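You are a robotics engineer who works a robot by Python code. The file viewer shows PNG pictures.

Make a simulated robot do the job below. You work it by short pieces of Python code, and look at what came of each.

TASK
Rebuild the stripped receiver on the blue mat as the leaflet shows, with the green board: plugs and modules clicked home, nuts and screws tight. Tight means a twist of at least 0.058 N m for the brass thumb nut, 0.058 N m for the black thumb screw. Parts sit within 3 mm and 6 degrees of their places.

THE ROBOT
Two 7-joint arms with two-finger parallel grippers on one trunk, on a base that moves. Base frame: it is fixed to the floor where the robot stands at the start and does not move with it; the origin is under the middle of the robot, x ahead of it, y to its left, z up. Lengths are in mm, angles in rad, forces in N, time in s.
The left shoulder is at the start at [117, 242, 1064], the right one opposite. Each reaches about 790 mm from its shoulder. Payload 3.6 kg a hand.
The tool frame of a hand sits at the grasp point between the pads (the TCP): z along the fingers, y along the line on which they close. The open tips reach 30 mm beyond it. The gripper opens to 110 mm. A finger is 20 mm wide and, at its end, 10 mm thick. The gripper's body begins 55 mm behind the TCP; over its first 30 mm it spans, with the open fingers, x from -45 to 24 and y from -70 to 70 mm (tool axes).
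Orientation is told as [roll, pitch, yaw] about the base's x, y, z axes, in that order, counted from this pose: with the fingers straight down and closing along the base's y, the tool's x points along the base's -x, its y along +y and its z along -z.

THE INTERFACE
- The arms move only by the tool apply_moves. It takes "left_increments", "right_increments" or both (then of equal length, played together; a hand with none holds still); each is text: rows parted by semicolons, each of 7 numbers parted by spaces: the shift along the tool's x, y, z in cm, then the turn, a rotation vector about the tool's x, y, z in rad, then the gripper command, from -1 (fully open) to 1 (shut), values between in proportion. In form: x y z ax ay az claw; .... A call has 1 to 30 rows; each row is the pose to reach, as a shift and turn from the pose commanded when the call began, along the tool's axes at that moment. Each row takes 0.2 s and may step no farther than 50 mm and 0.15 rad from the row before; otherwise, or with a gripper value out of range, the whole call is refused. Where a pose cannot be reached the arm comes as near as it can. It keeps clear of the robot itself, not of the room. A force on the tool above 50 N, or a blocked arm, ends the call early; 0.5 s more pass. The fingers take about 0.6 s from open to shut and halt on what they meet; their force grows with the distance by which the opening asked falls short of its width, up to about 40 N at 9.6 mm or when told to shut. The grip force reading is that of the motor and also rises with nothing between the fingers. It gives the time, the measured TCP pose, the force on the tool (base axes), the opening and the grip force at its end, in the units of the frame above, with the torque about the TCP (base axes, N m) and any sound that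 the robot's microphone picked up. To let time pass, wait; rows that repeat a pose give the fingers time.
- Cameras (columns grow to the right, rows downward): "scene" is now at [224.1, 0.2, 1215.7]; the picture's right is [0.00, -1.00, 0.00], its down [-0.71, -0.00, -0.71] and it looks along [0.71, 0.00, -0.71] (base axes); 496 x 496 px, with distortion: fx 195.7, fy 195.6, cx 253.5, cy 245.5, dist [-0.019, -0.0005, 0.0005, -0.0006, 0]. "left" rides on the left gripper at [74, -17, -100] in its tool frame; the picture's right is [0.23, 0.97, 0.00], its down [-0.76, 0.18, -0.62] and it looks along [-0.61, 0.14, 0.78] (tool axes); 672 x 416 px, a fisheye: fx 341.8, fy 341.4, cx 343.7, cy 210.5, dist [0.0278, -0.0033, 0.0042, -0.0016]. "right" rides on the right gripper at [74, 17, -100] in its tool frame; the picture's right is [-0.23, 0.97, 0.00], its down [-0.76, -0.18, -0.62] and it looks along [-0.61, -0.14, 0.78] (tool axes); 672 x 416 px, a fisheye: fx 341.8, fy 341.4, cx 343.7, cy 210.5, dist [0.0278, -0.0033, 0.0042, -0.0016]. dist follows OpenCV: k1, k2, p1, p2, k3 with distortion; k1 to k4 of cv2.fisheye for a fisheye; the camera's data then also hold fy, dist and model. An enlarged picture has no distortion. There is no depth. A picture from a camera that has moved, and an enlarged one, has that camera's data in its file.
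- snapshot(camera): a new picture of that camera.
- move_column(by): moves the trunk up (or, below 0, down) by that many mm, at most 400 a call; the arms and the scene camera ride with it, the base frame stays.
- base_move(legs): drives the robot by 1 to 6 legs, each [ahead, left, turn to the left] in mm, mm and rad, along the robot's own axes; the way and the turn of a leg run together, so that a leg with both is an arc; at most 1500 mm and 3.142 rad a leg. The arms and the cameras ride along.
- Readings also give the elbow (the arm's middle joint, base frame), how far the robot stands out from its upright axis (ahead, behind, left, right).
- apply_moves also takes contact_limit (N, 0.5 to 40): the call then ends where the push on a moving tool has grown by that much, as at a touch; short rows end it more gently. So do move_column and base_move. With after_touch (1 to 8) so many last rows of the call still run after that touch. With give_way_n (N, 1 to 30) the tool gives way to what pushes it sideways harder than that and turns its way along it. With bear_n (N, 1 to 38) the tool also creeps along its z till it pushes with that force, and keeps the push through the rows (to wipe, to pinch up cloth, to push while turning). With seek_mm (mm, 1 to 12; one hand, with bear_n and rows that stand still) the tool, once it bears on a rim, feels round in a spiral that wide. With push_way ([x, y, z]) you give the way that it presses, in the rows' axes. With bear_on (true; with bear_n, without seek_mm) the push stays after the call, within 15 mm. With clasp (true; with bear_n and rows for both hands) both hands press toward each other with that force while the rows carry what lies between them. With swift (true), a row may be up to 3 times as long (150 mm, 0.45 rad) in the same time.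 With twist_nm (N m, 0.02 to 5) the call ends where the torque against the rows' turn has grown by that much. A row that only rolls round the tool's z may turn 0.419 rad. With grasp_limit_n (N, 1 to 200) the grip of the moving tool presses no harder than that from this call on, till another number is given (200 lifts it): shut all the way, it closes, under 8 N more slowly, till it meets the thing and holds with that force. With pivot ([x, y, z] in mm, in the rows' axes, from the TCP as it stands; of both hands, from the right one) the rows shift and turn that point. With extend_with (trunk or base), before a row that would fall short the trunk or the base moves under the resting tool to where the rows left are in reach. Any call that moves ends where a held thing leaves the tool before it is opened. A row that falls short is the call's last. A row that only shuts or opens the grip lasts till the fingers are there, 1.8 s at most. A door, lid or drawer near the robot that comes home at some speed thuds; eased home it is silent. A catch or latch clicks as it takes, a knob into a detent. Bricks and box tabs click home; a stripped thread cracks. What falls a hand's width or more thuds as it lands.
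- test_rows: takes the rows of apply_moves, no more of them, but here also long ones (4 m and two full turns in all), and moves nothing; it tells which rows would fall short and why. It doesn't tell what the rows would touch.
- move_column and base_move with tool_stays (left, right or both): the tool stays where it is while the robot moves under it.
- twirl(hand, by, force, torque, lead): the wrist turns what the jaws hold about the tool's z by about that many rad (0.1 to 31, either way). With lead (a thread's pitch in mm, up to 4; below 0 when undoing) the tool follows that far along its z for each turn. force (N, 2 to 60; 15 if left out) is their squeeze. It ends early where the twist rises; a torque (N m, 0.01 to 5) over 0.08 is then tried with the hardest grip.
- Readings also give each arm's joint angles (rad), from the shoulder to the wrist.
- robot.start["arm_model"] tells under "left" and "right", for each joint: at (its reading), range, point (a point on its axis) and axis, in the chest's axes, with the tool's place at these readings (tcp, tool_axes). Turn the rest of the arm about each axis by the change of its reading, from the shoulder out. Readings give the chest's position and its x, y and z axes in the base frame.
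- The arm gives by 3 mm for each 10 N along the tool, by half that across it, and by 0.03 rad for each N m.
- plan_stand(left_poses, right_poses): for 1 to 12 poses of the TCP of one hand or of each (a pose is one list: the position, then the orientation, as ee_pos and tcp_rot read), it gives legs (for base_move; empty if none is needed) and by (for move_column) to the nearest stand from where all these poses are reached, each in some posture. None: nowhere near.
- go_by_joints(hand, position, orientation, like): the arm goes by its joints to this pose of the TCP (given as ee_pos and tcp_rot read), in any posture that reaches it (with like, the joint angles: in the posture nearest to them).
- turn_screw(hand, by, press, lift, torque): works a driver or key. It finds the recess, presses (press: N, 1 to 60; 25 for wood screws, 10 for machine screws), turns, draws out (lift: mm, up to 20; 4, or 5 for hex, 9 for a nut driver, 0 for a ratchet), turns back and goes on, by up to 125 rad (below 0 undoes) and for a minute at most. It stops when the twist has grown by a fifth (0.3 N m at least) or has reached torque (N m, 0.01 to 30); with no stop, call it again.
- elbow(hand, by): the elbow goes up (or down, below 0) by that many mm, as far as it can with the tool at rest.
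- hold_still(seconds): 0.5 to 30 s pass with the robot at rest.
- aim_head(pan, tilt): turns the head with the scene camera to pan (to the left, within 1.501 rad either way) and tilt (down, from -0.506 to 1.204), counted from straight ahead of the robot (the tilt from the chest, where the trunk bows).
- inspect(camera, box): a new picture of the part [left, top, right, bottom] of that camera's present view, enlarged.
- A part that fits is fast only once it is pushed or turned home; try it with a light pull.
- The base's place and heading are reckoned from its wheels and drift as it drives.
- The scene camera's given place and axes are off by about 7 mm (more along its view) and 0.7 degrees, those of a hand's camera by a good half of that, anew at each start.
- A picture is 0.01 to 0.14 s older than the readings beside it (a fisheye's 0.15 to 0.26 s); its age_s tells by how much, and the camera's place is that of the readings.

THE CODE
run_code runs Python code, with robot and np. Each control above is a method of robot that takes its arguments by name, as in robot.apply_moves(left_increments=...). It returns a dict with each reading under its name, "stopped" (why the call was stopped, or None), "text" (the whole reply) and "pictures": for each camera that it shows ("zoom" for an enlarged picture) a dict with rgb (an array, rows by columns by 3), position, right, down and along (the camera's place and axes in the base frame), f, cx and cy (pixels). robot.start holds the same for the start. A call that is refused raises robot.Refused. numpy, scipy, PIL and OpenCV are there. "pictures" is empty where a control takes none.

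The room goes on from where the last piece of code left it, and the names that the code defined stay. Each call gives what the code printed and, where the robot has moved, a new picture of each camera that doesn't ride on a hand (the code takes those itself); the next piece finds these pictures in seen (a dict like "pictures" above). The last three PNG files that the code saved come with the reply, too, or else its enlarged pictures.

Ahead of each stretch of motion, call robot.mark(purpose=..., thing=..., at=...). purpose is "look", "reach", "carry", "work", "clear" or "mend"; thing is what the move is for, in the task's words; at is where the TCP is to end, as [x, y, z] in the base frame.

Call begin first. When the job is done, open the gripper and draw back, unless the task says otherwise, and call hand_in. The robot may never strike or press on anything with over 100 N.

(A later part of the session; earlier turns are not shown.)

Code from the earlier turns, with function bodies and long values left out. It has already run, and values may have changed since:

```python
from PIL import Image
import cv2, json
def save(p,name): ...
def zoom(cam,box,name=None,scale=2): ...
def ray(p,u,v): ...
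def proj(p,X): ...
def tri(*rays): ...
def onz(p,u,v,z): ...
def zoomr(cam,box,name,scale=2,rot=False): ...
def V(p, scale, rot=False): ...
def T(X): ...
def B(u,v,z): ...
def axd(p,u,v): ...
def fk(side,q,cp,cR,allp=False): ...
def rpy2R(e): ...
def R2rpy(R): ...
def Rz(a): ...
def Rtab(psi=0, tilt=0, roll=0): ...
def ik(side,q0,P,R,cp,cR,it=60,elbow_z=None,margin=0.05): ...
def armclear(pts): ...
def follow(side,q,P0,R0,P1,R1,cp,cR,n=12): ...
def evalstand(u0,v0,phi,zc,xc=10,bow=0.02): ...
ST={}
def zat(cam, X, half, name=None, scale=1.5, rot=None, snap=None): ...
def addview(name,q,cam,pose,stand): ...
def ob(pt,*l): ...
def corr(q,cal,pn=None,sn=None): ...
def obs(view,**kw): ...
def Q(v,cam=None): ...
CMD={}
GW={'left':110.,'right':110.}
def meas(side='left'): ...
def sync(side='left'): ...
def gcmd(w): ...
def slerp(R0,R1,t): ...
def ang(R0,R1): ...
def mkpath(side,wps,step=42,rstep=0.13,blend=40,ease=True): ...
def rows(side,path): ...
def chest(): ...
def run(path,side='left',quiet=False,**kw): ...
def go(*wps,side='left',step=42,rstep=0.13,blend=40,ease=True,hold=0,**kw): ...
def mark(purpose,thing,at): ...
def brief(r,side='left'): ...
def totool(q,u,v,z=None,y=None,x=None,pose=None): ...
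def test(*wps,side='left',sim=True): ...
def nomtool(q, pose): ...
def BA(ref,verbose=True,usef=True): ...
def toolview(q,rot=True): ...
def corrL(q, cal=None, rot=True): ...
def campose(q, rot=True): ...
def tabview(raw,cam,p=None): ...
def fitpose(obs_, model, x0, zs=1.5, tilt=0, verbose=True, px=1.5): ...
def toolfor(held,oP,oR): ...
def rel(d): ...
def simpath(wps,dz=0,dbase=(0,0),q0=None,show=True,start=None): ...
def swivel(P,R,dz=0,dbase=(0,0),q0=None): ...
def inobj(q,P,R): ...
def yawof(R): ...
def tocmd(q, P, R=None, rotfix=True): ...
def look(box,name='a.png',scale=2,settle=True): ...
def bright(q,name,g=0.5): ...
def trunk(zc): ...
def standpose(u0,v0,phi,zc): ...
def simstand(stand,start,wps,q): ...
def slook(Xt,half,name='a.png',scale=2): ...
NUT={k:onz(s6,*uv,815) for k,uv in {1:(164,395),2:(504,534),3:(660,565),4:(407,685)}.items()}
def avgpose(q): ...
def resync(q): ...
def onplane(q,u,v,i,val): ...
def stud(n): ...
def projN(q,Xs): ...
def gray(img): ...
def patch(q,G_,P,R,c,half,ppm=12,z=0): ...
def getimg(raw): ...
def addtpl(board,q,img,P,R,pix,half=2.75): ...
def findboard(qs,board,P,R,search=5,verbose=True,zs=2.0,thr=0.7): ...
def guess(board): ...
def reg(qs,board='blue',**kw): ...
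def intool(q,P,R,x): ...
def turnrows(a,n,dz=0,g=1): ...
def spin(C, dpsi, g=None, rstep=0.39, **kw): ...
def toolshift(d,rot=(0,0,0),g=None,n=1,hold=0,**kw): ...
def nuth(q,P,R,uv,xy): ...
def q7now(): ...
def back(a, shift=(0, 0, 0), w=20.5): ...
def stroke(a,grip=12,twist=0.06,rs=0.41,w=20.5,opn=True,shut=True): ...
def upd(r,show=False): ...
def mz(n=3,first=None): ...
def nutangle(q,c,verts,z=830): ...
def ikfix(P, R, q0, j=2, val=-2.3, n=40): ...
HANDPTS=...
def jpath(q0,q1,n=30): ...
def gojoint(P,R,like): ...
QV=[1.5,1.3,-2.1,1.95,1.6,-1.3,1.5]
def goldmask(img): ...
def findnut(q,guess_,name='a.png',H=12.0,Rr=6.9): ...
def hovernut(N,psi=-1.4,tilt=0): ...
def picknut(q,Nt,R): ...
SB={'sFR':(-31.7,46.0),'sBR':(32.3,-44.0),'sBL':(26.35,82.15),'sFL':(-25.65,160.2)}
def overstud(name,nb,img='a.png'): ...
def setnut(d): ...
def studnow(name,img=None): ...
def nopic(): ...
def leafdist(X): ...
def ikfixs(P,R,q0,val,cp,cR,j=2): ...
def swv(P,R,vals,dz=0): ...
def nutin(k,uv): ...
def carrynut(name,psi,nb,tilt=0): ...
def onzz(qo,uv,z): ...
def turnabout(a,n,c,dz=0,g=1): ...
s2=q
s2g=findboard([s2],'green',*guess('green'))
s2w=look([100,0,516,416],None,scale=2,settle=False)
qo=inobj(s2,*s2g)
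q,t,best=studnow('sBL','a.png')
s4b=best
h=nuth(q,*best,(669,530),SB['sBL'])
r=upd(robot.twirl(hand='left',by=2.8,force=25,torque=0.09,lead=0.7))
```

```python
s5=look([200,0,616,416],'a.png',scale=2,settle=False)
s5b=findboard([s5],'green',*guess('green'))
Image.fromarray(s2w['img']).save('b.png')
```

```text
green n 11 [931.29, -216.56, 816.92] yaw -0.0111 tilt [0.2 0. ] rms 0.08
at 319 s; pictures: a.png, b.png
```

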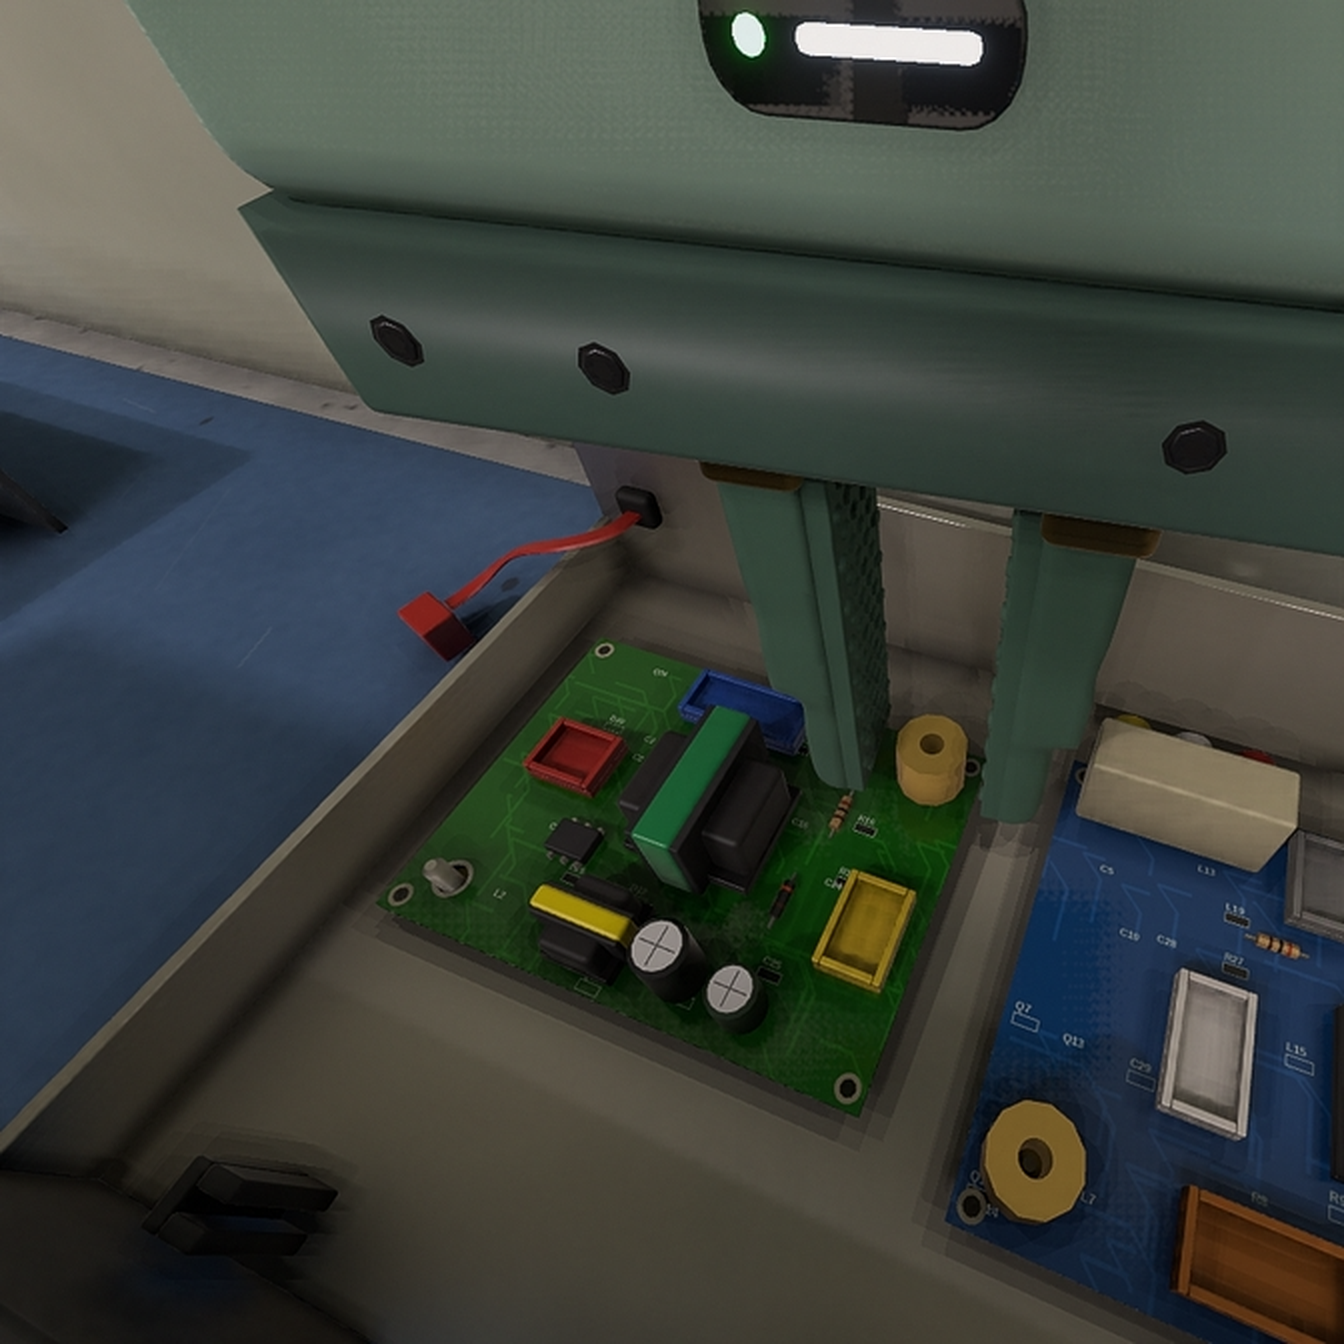

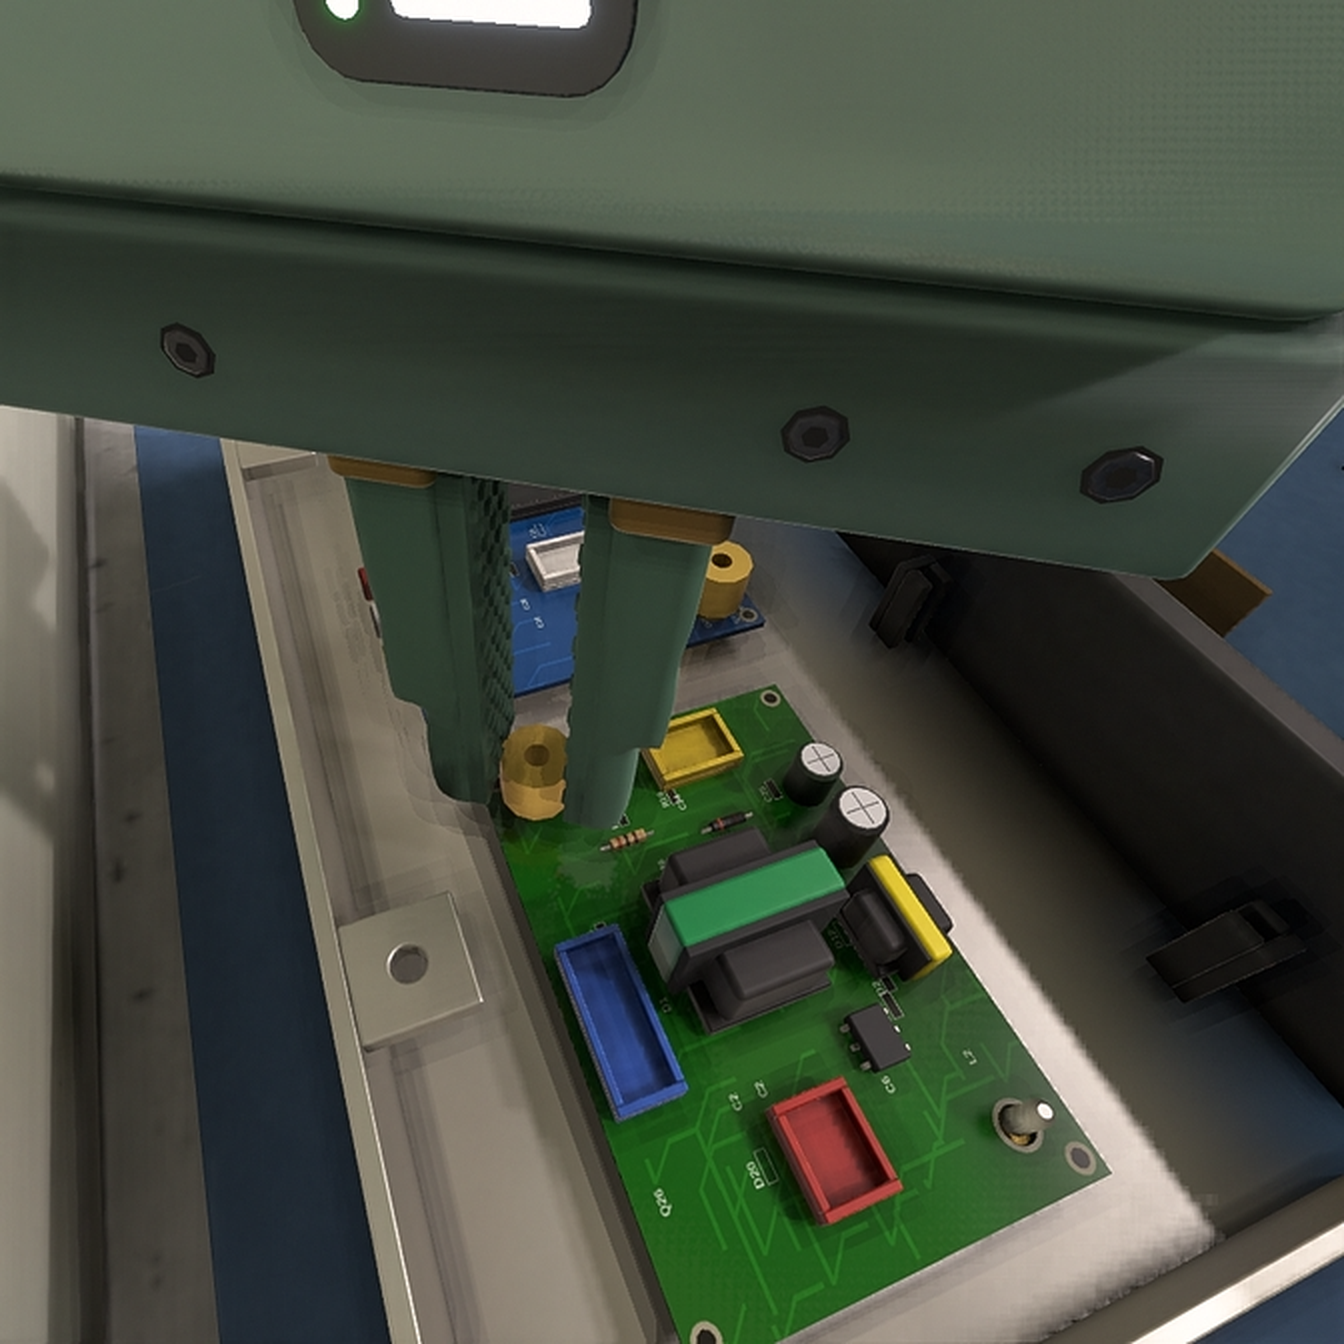

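```python
def crop(q,box,name,g=0.55,size=1000,grid=0):
    im=Image.fromarray((np.clip(q['img']/255.,0,1)**g*255).astype(np.uint8)).crop(box); s=size/max(im.size); im=im.resize((int(im.width*s),int(im.height*s)),Image.LANCZOS); im.save(name); print(name,'origin',box[:2],'scale',round(s,3)); return lambda x,y:np.array([box[0]+(x+.5)/s-.5,box[1]+(y+.5)/s-.5])
fa=crop(s5,(0,944,400,1344),'a.png',0.45); fb=crop(s2w,(1094,844,1344,1094),'b.png',0.45); fc=crop(s2w,(1094,1094,1344,1344),'c.png',0.7,size=750)
```

```text
a.png origin (0, 944) scale 2.5
b.png origin (1094, 844) scale 4.0
c.png origin (1094, 1094) scale 3.0
at 319 s; pictures: a.png, b.png, c.png
```

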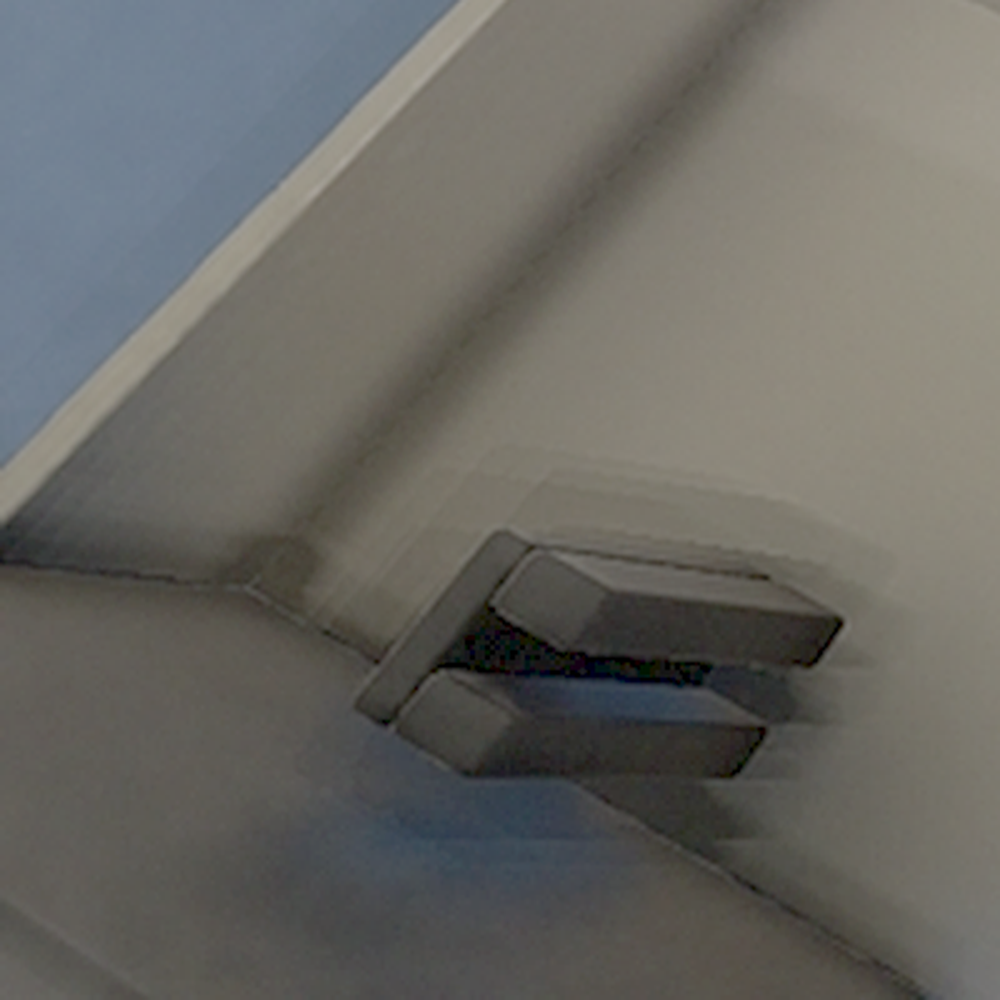

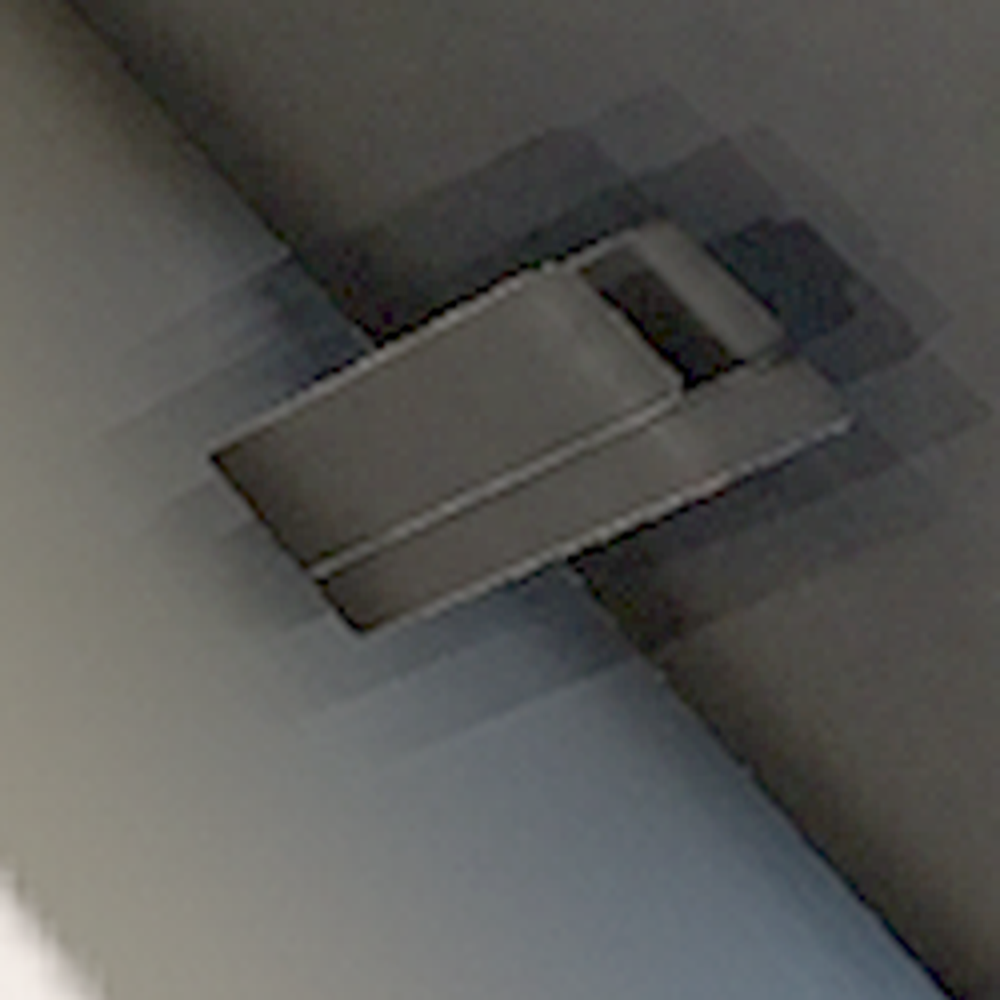

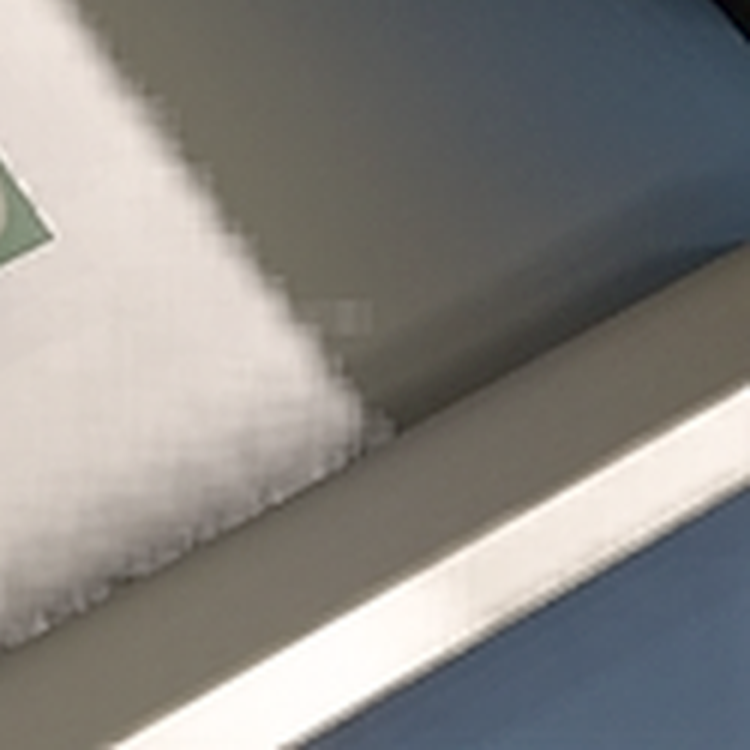

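```python
A=inobj(s5,*s5b); Bq=inobj(s2w,*s2g)
def vz(q,uv):
    o,d=ray(q,*uv); return o,d
def linevz(obs_):
    # line along u: find (v,z)
    M=[];b=[]
    for q,uv in obs_:
        o,d=ray(q,*uv); n=np.array([d[2],-d[1]]); n/=np.linalg.norm(n); M.append(n); b.append(n@o[1:])
    x=np.linalg.lstsq(np.array(M),np.array(b),rcond=None)[0]; return x,np.array(M)@x-b
print('wall top inner',linevz([(A,fa(505,0)),(A,fa(3,527)),(Bq,fc(112,748)),(Bq,fc(748,385))]))
print('wall top outer',linevz([(A,fa(458,0)),(A,fa(2,468)),(Bq,fc(297,748)),(Bq,fc(748,487))]))
print('wall foot',linevz([(A,fa(760,15)),(A,fa(360,463)),(Bq,fc(400,432)),(Bq,fc(740,245))]))
def tri2(obs_):
    M=np.zeros((3,3));b=np.zeros(3);L=[]
    for q,uv in obs_:
        o,d=ray(q,*uv); d=d/np.linalg.norm(d); Pm=np.eye(3)-np.outer(d,d); M+=Pm;b+=Pm@o;L.append((Pm,o))
    x=np.linalg.solve(M,b); return x.round(2),[round(float(np.linalg.norm(Pm@(x-o))),2) for Pm,o in L]
print('rear post foot back right',tri2([(A,fa(845,622)),(Bq,fb(208,458))]))
print('endplate top front outer',tri2([(A,fa(356,708)),(Bq,fb(853,422))]))
print('endplate top front inner',tri2([(A,fa(390,724)),(Bq,fb(800,352))]))
print('endplate top back outer',tri2([(A,fa(500,531)),(Bq,fb(725,490))]))
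print('front post top front right',tri2([(A,fa(470,775)),(Bq,fb(675,222))]))
for nm,uv in (('rear post foot back right',(845,622)),('rear post foot front right',(812,665)),('front post foot back right',(768,730)),('front post foot front right',(735,777)),('panel foot',(250,590)),('panel foot',(925,995))):
    print(nm,onzz(A,fa(*uv),-12.0).round(1))
```

```text
wall top inner (array([63.22,  9.13]), array([ 0.12, -0.12,  0.06, -0.06]))
wall top outer (array([65.76,  9.64]), array([ 0.05, -0.05,  0.02, -0.02]))
wall foot (array([62.79, -9.37]), array([-0.19,  0.19,  0.02, -0.02]))
rear post foot back right (array([-72.66,  25.43,  -8.88]), [0.07, 0.07])
endplate top front outer (array([-81.21,  34.09,  11.87]), [0.09, 0.09])
endplate top front inner (array([-80.91,  31.22,  12.62]), [0.15, 0.15])
endplate top back outer (array([-72.96,  34.14,  12.38]), [0.47, 0.47])
front post top front right (array([-80.99,  25.37,  12.54]), [0.17, 0.17])
rear post foot back right [-73.1  27.3 -12. ]
rear post foot front right [-75.6  27.5 -12. ]
front post foot back right [-79.1  27.3 -12. ]
front post foot front right [-81.6  27.3 -12. ]
panel foot [-85.4  65.2 -12. ]
panel foot [-85.2   8.3 -12. ]
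at 319 s; pictures: none, as the robot has not moved
```

```python
N1=np.r_[NUT[1][:2]+[0.5,-0.8],815.2]
cp,cR=chest(); q0=np.array(ST['left_joint angles']); qL,*_=ik('left',q0,rel([-10,-10,92]),CMD['left'][1],cp,cR)
for psi,tilt in ((-1.6,-0.3),(-2.0,-0.3),(-2.0,-0.25)):
    R1=Rtab(psi,tilt); G=N1-R1@[0,0,23.5]; W2=np.array([650,-425,920.])
    print(psi,tilt,'hand clear',round(min(leafdist(G+R1@h) for h in HANDPTS)),round(min(leafdist(G+R1@(h-[0,0,30])) for h in HANDPTS)))
    for val in (-1.7,-2.2):
        qe,e=ikfixs(W2,R1,np.array(QV),val,cp,cR); jpath(qL,qe)
        simpath([(G-R1@[0,0,30],),(G,)],q0=qe,start=(W2,R1))
```

```text
-1.6 -0.3 hand clear 15 17
 joints: arm clear 140 hand clear 64 zmin 844 umax 1001 mid [[840.0, -287.0, 895.0], [737.0, -334.0, 877.0], [678.0, -378.0, 889.0]] end elbow [ 789. -252. 1209.] [ 1.24  1.22 -1.7   2.15  1.87 -1.78  1.14]
 sim: err 0.0 0.00 q [0.99, 1.2, -1.8, 2.18, 1.48, -1.53, 1.17] elbow [ 782. -237. 1176.] d 331 clear 77 77
 joints: arm clear 143 hand clear 70 zmin 830 umax 1001 mid [[835.0, -288.0, 884.0], [720.0, -349.0, 864.0], [660.0, -394.0, 882.0]] end elbow [ 792. -279. 1251.] [ 1.66  1.15 -2.2   2.15  1.85 -1.55  1.08]
 sim: err 0.0 0.00 q [1.39, 1.12, -2.28, 2.18, 1.45, -1.32, 1.19] elbow [ 787. -278. 1208.] d 331 clear 92 92
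-2.0 -0.3 hand clear 33 17
 joints: arm clear 131 hand clear 54 zmin 841 umax 1001 mid [[834.0, -283.0, 892.0], [729.0, -327.0, 874.0], [674.0, -372.0, 886.0]] end elbow [ 788. -259. 1204.] [ 1.22  1.19 -1.7   2.21  1.79 -1.87  0.88]
 sim: err 0.0 0.00 q [0.96, 1.16, -1.81, 2.22, 1.39, -1.65, 0.95] elbow [ 778. -245. 1166.] d 319 clear 66 66
 joints: arm clear 135 hand clear 57 zmin 826 umax 1001 mid [[828.0, -286.0, 881.0], [712.0, -343.0, 860.0], [656.0, -388.0, 879.0]] end elbow [ 791. -289. 1249.] [ 1.65  1.12 -2.2   2.21  1.75 -1.62  0.84]
 sim: err 0.0 0.00 q [1.36, 1.07, -2.29, 2.22, 1.35, -1.43, 1.0] elbow [ 784. -291. 1200.] d 319 clear 85 85
-2.0 -0.25 hand clear 37 19
 joints: arm clear 129 hand clear 53 zmin 842 umax 1001 mid [[837.0, -284.0, 894.0], [734.0, -327.0, 875.0], [678.0, -373.0, 887.0]] end elbow [ 789. -249. 1207.] [ 1.22  1.23 -1.7   2.23  1.74 -1.8   0.84]
 sim: err 0.0 0.00 q [0.96, 1.2, -1.82, 2.25, 1.32, -1.58, 0.92] elbow [ 780. -235. 1172.] d 313 clear 61 61
 joints: arm clear 133 hand clear 55 zmin 828 umax 1001 mid [[832.0, -285.0, 883.0], [718.0, -342.0, 862.0], [660.0, -388.0, 880.0]] end elbow [ 792. -277. 1249.] [ 1.65  1.16 -2.2   2.23  1.7  -1.57  0.81]
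 sim: err 0.0 0.00 q [1.36, 1.11, -2.29, 2.25, 1.29, -1.39, 0.98] elbow [ 786. -279. 1203.] d 313 clear 78 78
at 319 s; pictures: none, as the robot has not moved
```

```python
qL,*_=ik('left',q0,rel([-15,-25,115]),CMD['left'][1],cp,cR)
for psi,tilt in ((-1.5,-0.4),(-1.75,-0.4)):
    R1=Rtab(psi,tilt); G=N1-R1@[0,0,23.5]; W2=np.array([690,-430,945.])
    print(psi,tilt,'hand clear',[round(min(leafdist(G+R1@(h-[0,0,s])) for h in HANDPTS)) for s in (0,15,30,60)])
    for val in (-1.6,-2.0):
        qe,e=ikfixs(W2,R1,np.array(QV),val,cp,cR); jpath(qL,qe)
        w=[(G-R1@[0,0,65],),(G-R1@[0,0,30],),(G,)]
        simpath(w,q0=qe,start=(W2,R1))
    sv=CMD['left']; CMD['left']=(W2,R1); p=mkpath('left',w,step=10); CMD['left']=sv; print(' path hand clear',round(min(min(leafdist(P+R@h) for h in HANDPTS) for P,R,g in p)))
```

```text
-1.5 -0.4 hand clear [27, 33, 39, 48]
 joints: arm clear 168 hand clear 84 zmin 873 umax 996 mid [[850.0, -296.0, 923.0], [760.0, -339.0, 905.0], [710.0, -382.0, 915.0]] end elbow [ 791. -248. 1216.] [ 1.25  1.24 -1.6   2.02  2.11 -1.97  1.15]
 sim: err 0.0 0.00 q [0.94, 1.16, -1.71, 2.1, 1.64, -1.62, 1.22] elbow [ 778. -245. 1165.] d 350 clear 87 87
 joints: arm clear 170 hand clear 86 zmin 861 umax 996 mid [[848.0, -294.0, 916.0], [751.0, -346.0, 894.0], [700.0, -391.0, 908.0]] end elbow [ 794. -263. 1246.] [ 1.59  1.21 -2.    2.02  2.09 -1.8   1.07]
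 sim: err 0.0 0.00 q [1.26, 1.12, -2.09, 2.1, 1.63, -1.44, 1.21] elbow [ 784. -275. 1192.] d 350 clear 101 101
 path hand clear 27
-1.75 -0.4 hand clear [24, 25, 30, 45]
 joints: arm clear 161 hand clear 74 zmin 871 umax 996 mid [[845.0, -294.0, 921.0], [754.0, -334.0, 903.0], [707.0, -378.0, 913.0]] end elbow [ 790. -253. 1212.] [ 1.24  1.22 -1.6   2.06  2.05 -2.03  1.01]
 sim: err 0.0 0.00 q [0.92, 1.13, -1.71, 2.13, 1.59, -1.73, 1.12] elbow [ 775. -252. 1157.] d 342 clear 81 81
 joints: arm clear 164 hand clear 76 zmin 859 umax 996 mid [[843.0, -293.0, 914.0], [745.0, -343.0, 892.0], [696.0, -388.0, 906.0]] end elbow [ 793. -269. 1245.] [ 1.58  1.19 -2.    2.06  2.03 -1.85  0.94]
 sim: err 0.0 0.00 q [1.24, 1.08, -2.1, 2.13, 1.57, -1.54, 1.12] elbow [ 781. -286. 1186.] d 342 clear 97 97
 path hand clear 24
at 319 s; pictures: none, as the robot has not moved
```

```python
R1=Rtab(-1.5,-0.4); G1=N1-R1@[0,0,23.5]
mark('reach','brass thumb nut',G1)
go((rel([0,0,32]),None,23),(rel([-15,-25,115]),),quiet=True)
qe,e=ikfixs(W2,R1,np.array(QV),-1.95,*chest())
r=gojoint(W2,R1,qe)
test((G1-R1@[0,0,65],),(G1-R1@[0,0,30],),(G1,)); nopic()
```

```text
t 323.0 stop: None | P [689.7, -429.1, 944.7] rpy [-0.002, 0.403, -1.499] F [0.1, 0.6, 0.3] M [-0.04, 0.01, -0.02] w 23.5 gf 0.2
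   q [1.5, 1.22, -1.9, 2.01, 2.1, -1.84, 1.09] elbow [ 791. -256. 1238.] cmd [ 690. -430.  945.]
test: every row is in reach
 sim: err 0.0 q [1.18, 1.13, -2.0, 2.09, 1.64, -1.49, 1.21] elbow [ 781. -266. 1186.] d 352 leaflet clearance 97
at 323 s; pictures: scene, n.png
```

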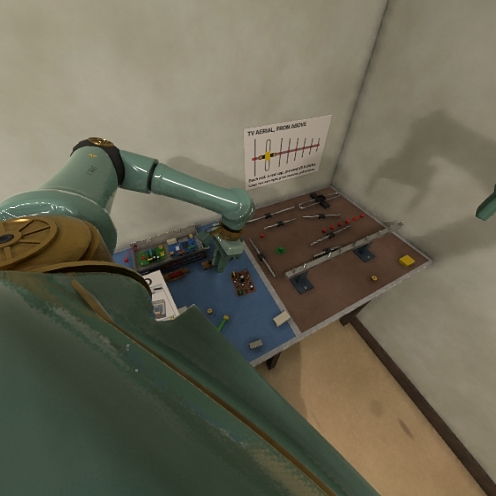

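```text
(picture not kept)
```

```python
r=go((G1-R1@[0,0,65],),(G1-R1@[0,0,28],),step=32,blend=25)
q,Nt=hovernut(N1)
s=slook((600,-320,950),60,'b.png',scale=1.5)
```

```text
t 324.5 stop: None | P [618.0, -372.0, 862.3] rpy [-0.002, 0.403, -1.499] F [0.7, -0.4, 0.9] M [-0.04, -0.01, 0.03] w 23.5 gf 0.0
   q [1.23, 1.15, -1.97, 2.13, 1.72, -1.57, 1.24] elbow [ 785. -269. 1197.] cmd [ 618.3 -371.5  862.6]
nut [ 616.54 -351.91  815.84] rms px 2.0
at 325 s; pictures: scene, a.png, b.png
```

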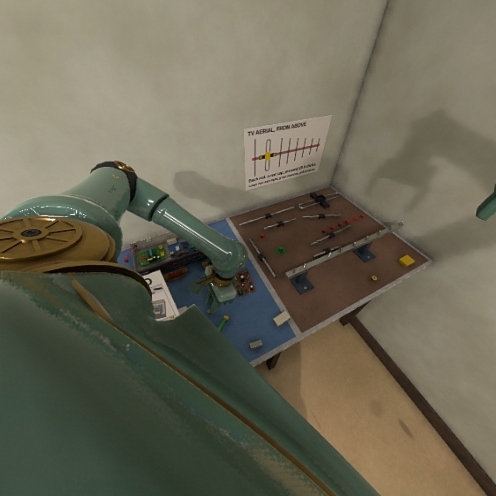

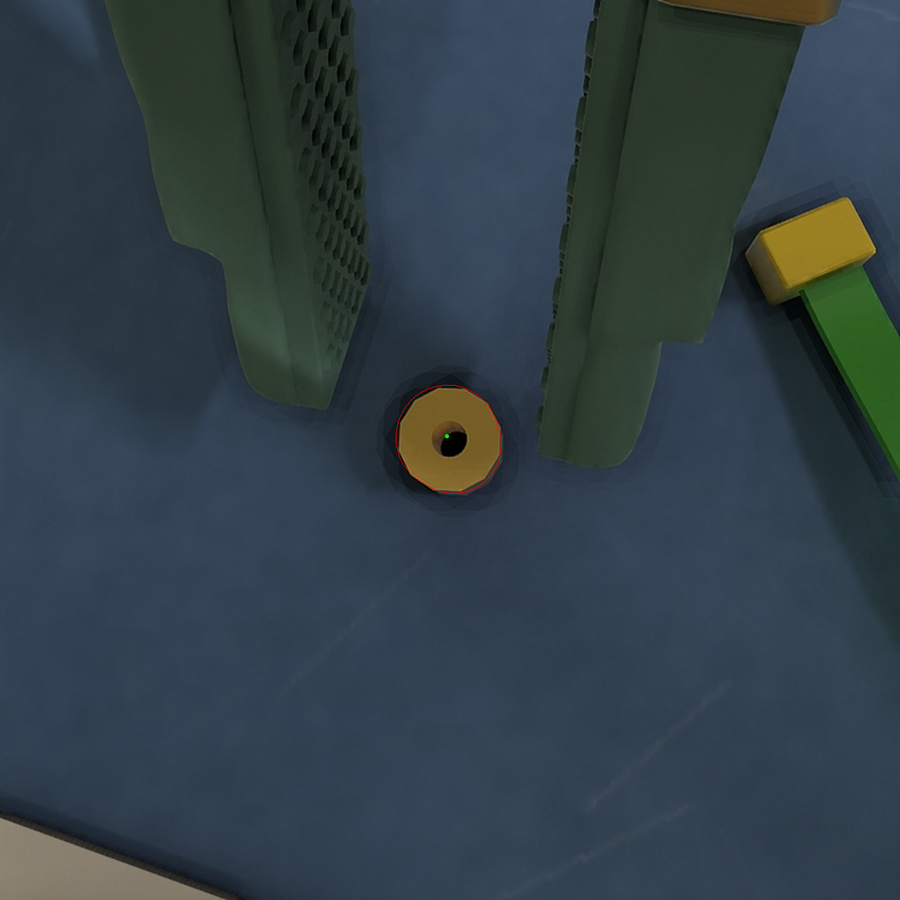

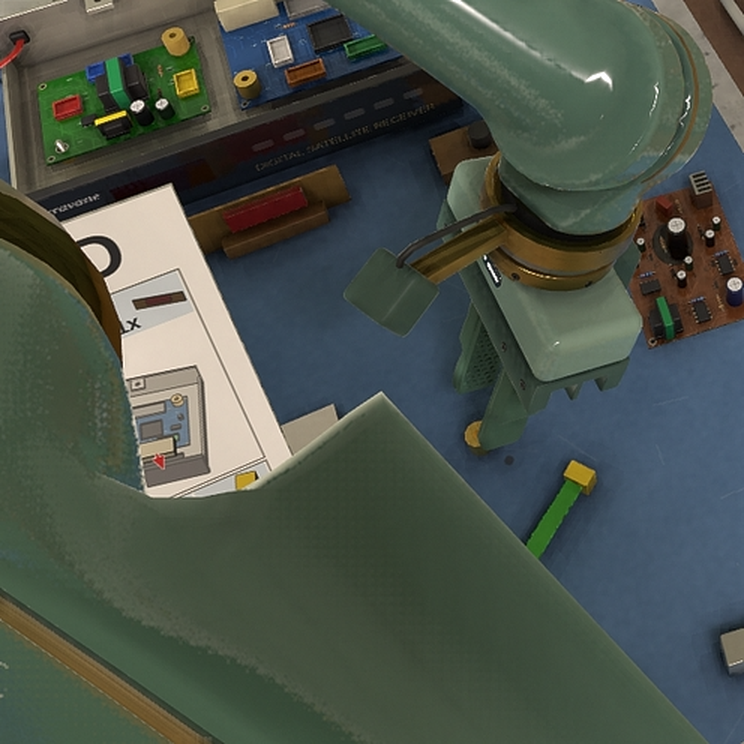

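```python
w5=look([100,60,380,340],None,scale=2,settle=False)
f=q['img'].shape[0]/900; dz=q['pose'][0][2]-q['cmd'][0][2]
Nt=onzz(q,np.array([449.5,439.5])*f,815.2+dz); print(Nt)
G,_=tocmd(q,Nt-q['pose'][1]@[0,0,23.3]); Rc=CMD['left'][1]
go((G-Rc@[0,0,12],None,23),(G,),step=18,blend=5,quiet=True)
r=go((None,None,0),grasp_limit_n=20,ease=False,hold=1)
k=look([260,90,420,250],'a.png',scale=1.5,settle=True); Rpick=k['pose'][1]; print(R2rpy(Rpick),R2rpy(k['meas'][1]),R2rpy(k['cmd'][1]))
```

```text
[ 616.11 -351.64  815.72]
t 326.8 stop: None | P [617.7, -361.4, 836.4] rpy [-0.004, 0.406, -1.499] F [-0.5, -0.1, 0.8] M [0.05, 0.04, -0.02] w 13.1 gf 17.9
   q [1.16, 1.13, -1.98, 2.08, 1.64, -1.5, 1.2] elbow [ 779. -265. 1187.] cmd [ 617.1 -361.2  836.7]
[-0.    0.41 -1.5 ] [-0.    0.41 -1.5 ] [-0.   0.4 -1.5]
at 327 s; pictures: scene, a.png
```

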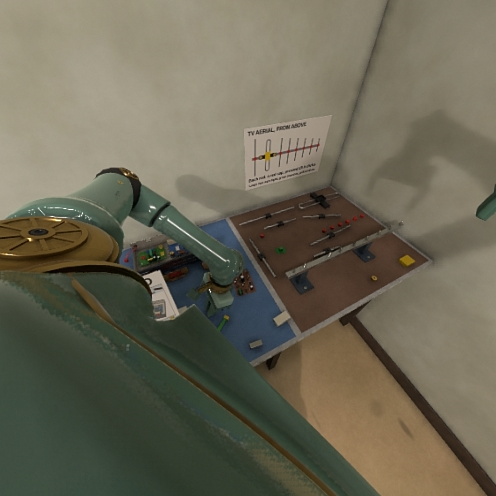

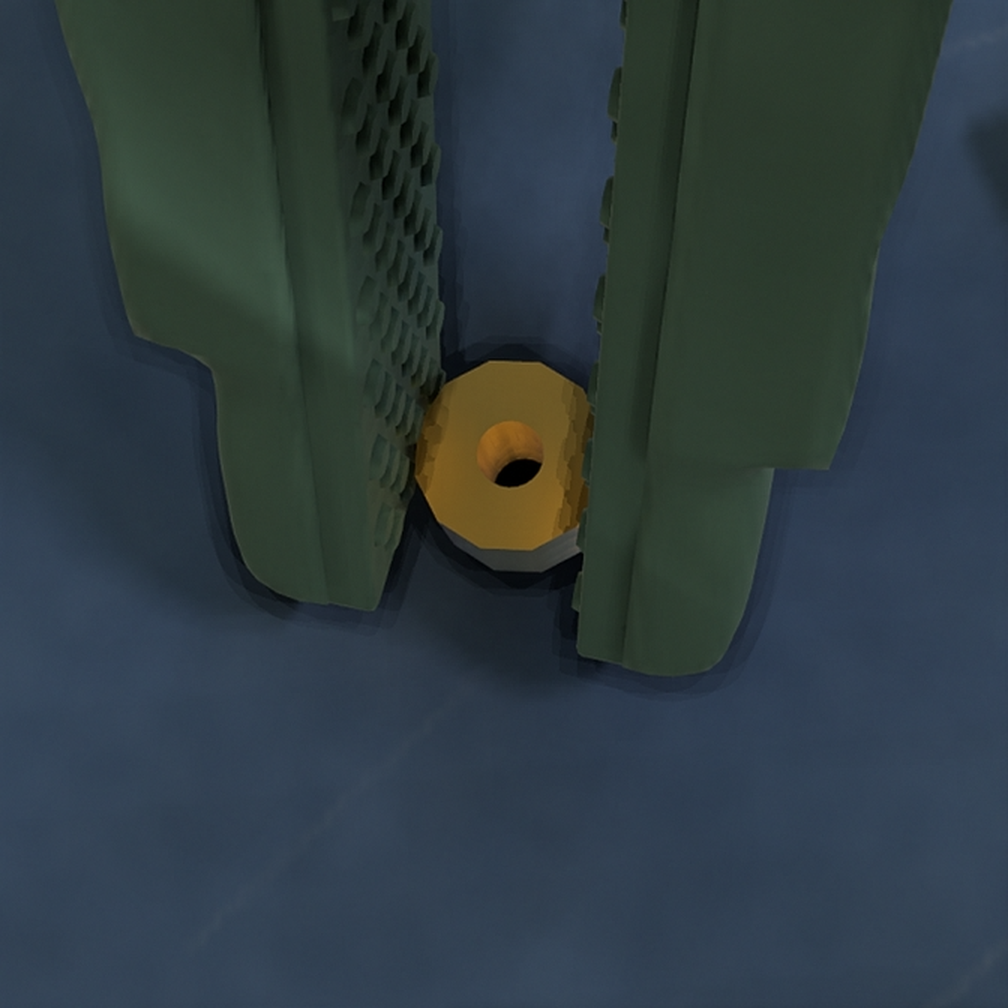

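```python
Pt,Rt=k['pose']; o,d_=ray(inobj(k,Pt,Rt),510,454); print('y=0',o+d_*(-o[1]/d_[1]))
X=onzz(k,np.array([510,454.]),815.2+Pt[2]-k['cmd'][0][2]); print('z table',Rt.T@(X-Pt))
nb=np.array([-0.3,0,23.3]); ax=Rpick.T@[0,0,-1.]
Pb,Rb_=s4b; tip=Pb+Rb_@np.r_[SB['sFL'],7.6]; tip[2]=823.5; Rn=Rtab(-1.55,-0.403)
tP=tip+[0,0,9]-Rn@(nb+14.45*ax)
w=[(rel(-CMD['left'][1]@[0,0,50]),),((700,-400,915),),((790,-300,915),Rn),(tP+[-25,-25,48],),(tP+[0,-3,25],),(tP,)]
test(*w); p=mkpath('left',w,step=10); print(tP,' path hand clear',round(min(min(leafdist(P+R@h) for h in HANDPTS) for P,R,g in p)))
print([ (P+R@(nb+14.45*ax)).round(0).tolist() for P,R,g in p if 830<P[0]<880])
```

```text
y=0 [-0.79  0.   22.91]
z table [-0.84  0.01 22.99]
test: every row is in reach
 sim: err 0.0 q [1.33, 1.66, -2.1, 1.48, 1.82, -1.27, -0.09] elbow [ 769. -119. 1255.] d 483 leaflet clearance 104
[ 905.   -186.09  868.5 ]  path hand clear 30
[[830.0, -251.0, 880.0], [837.0, -244.0, 880.0], [844.0, -237.0, 880.0], [851.0, -230.0, 880.0], [858.0, -223.0, 880.0], [865.0, -217.0, 880.0], [872.0, -210.0, 880.0], [879.0, -203.0, 878.0]]
at 327 s; pictures: scene
```

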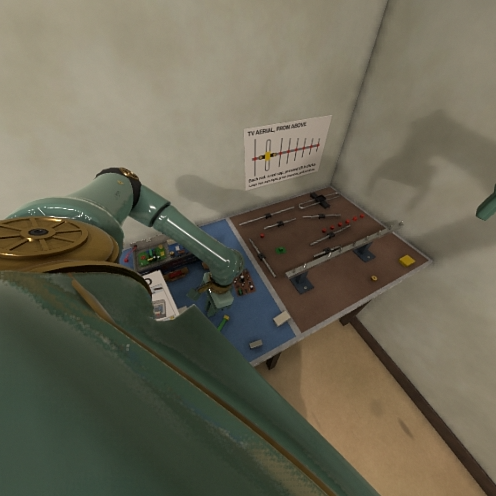

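```python
nb=np.array([-0.8,0,22.95])
mark('carry','brass thumb nut',tP-[0,0,13])
r=go(*w)
def overstud2(name,nbot,img='a.png'):
    q=look([170,0,510,300],img,scale=2); resync(q)
    P,R=findboard([q],'green',*guess('green'),search=6); P=P-R@np.array([0.8,121.45,0])
    tip=P+R@np.r_[SB[name],7.6]; Pt,Rt=q['pose']
    d=tip-(Pt+Rt@nbot); print('offset to tip',d,'nut axis',(Rt@ax).round(4),'blue',P,round(yawof(R),4))
    im=q['img'].copy()
    for x in (tip,tip-[0,0,7.6]): cv2.drawMarker(im,tuple(proj(q,x).round().astype(int)),(255,0,0),cv2.MARKER_CROSS,12,1)
    cv2.drawMarker(im,tuple(proj(q,Pt+Rt@nb).round().astype(int)),(0,255,0),cv2.MARKER_CROSS,12,1)
    Image.fromarray(im).save(img)
    return q,d,(P,R)
q,d,best=overstud2('sFL',nb+14.45*ax)
```

```text
t 330.2 stop: None | P [905.6, -187.9, 869.1] rpy [-0.001, 0.401, -1.554] F [0.0, -0.2, -0.1] M [0.02, -0.05, -0.03] w 13.1 gf 17.7
   q [1.33, 1.67, -2.09, 1.49, 1.81, -1.28, -0.09] elbow [ 767. -120. 1255.] cmd [ 905.  -186.1  868.5]
green n 5 [931.77, -217.01, 815.61] yaw -0.0074 tilt [-0.  0.] rms 0.07
offset to tip [-0.39  1.93 -8.92] nut axis [ 0.01 -0.01 -1.  ] blue [ 930.07 -338.45  815.61] -0.0074
at 331 s; pictures: scene, a.png
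```

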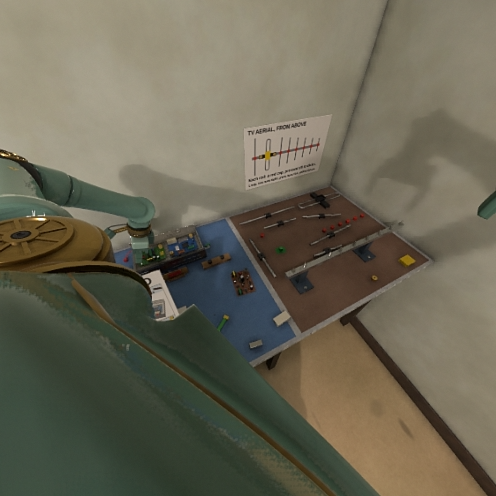

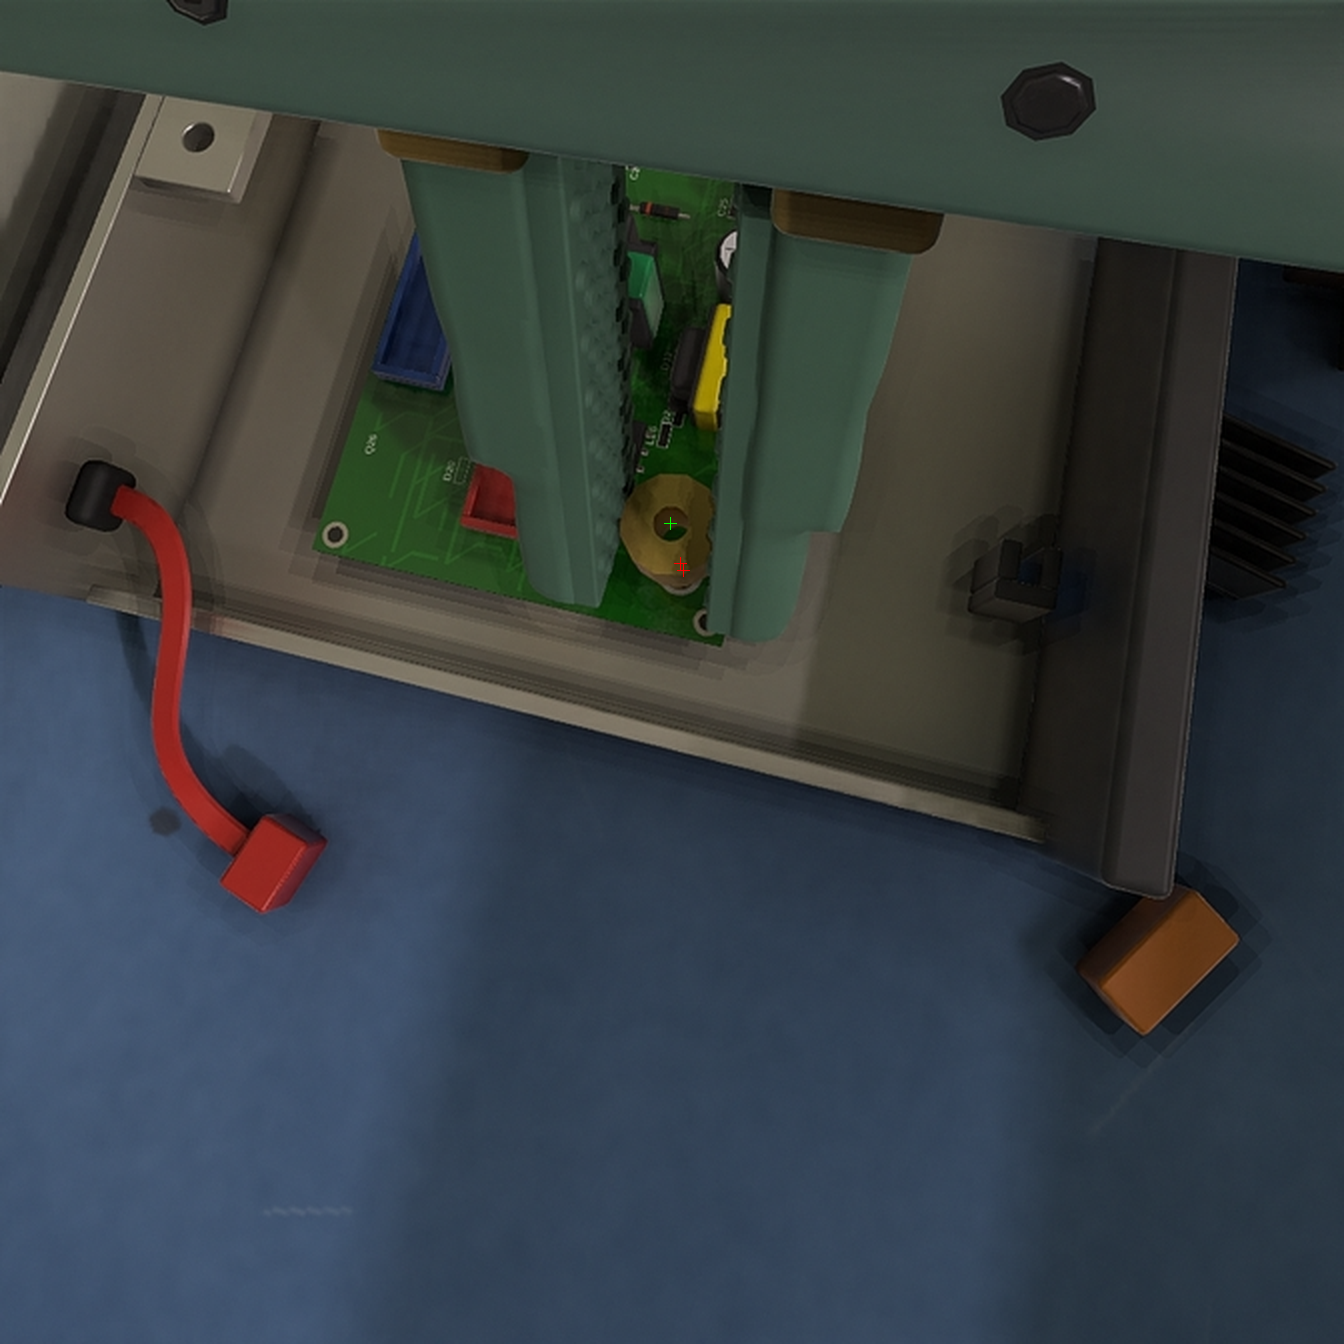

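```python
s6=q; s6b=best
r=setnut(d)
upd(robot.hold_still(seconds=0.5)); q,t,best=studnow('sFL',None); dd=t-(nb+14.45*ax); print('tip minus nut bottom (table axes)',q['pose'][1]@dd, ST['left_ft_force'])
k=look([270,110,410,250],'a.png',scale=1.5,settle=False); s7=q; s7b=best
```

```text
t 332.7 stop: stopped in row 8 (left hand): the force on the tool changed by as much as was asked; the commanded pose now lies on the row's line, as far along as the tool got | P [906.7, -184.9, 854.9] rpy [0.001, 0.399, -1.555] F [-0.9, 0.0, -0.9] M [-0.01, -0.01, 0.03] w 13.1 gf 17.8
   q [1.31, 1.63, -2.12, 1.45, 1.81, -1.21, -0.11] elbow [ 772. -125. 1250.] cmd [ 906.7 -184.9  854.9]
   > stopped in row 8 (left hand): the force on the tool changed by as much as was asked; the commanded pose now lies on the row's line, as far along as the tool got
too few marks blue 0
stud tip in tool [-4.62  0.13 32.  ] blue [ 930.82 -337.95  816.3 ] -0.01 q7 -0.11
tip minus nut bottom (table axes) [0.06 0.08 4.62] [-2.3, 0.0, -2.3]
at 333 s; pictures: scene, a.png
```

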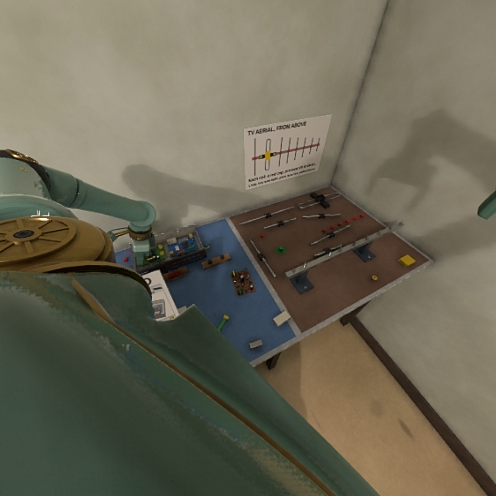

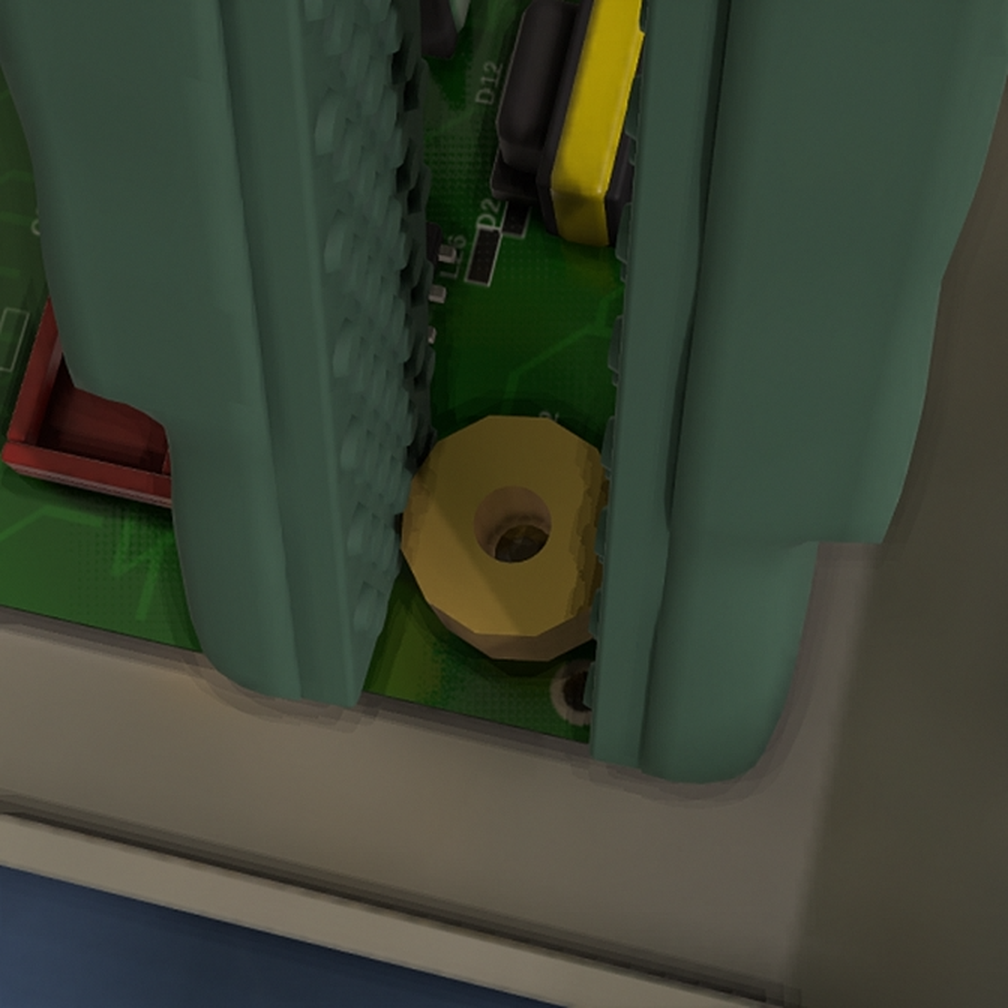

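```python
resync(q); Pc,Rc=CMD['left']; C=Pc+Rc@nb
mark('work','brass thumb nut',C+[0,0,21.3])
path=[(Pc,Rc,19.5)]
for i,(ps,ti) in enumerate(((-1.50,-0.30),(-1.42,-0.19),(-1.33,-0.08),(-1.22,0.0))):
    R=Rtab(ps,ti); f=(i+1)/4; path.append((C-R@(nb*(1-f)+np.array([0,0,24.2])*f),R,19.5))
r=run(path,quiet=True)
r=back(2.75-q7now(),w=19.5); brief(r)
upd(robot.hold_still(seconds=0.5)); q,t,best=studnow('sFL','a.png')
```

```text
t 336.8 stop: None | P [905.1, -176.8, 857.3] rpy [-0.002, 0.0, 1.823] F [0.8, 0.5, 0.5] M [0.0, -0.02, 0.0] w 19.3 gf 0.1
   q [0.95, 1.78, -1.91, 1.49, 2.12, -0.67, 2.68] elbow [ 758.  -95. 1282.] cmd [ 906.6 -177.1  857.8]
too few marks blue 0
stud tip in tool [ 1.43 -0.73 34.94] blue [ 929.66 -338.14  816.64] -0.0121 q7 2.67
at 337 s; pictures: scene, a.png
```

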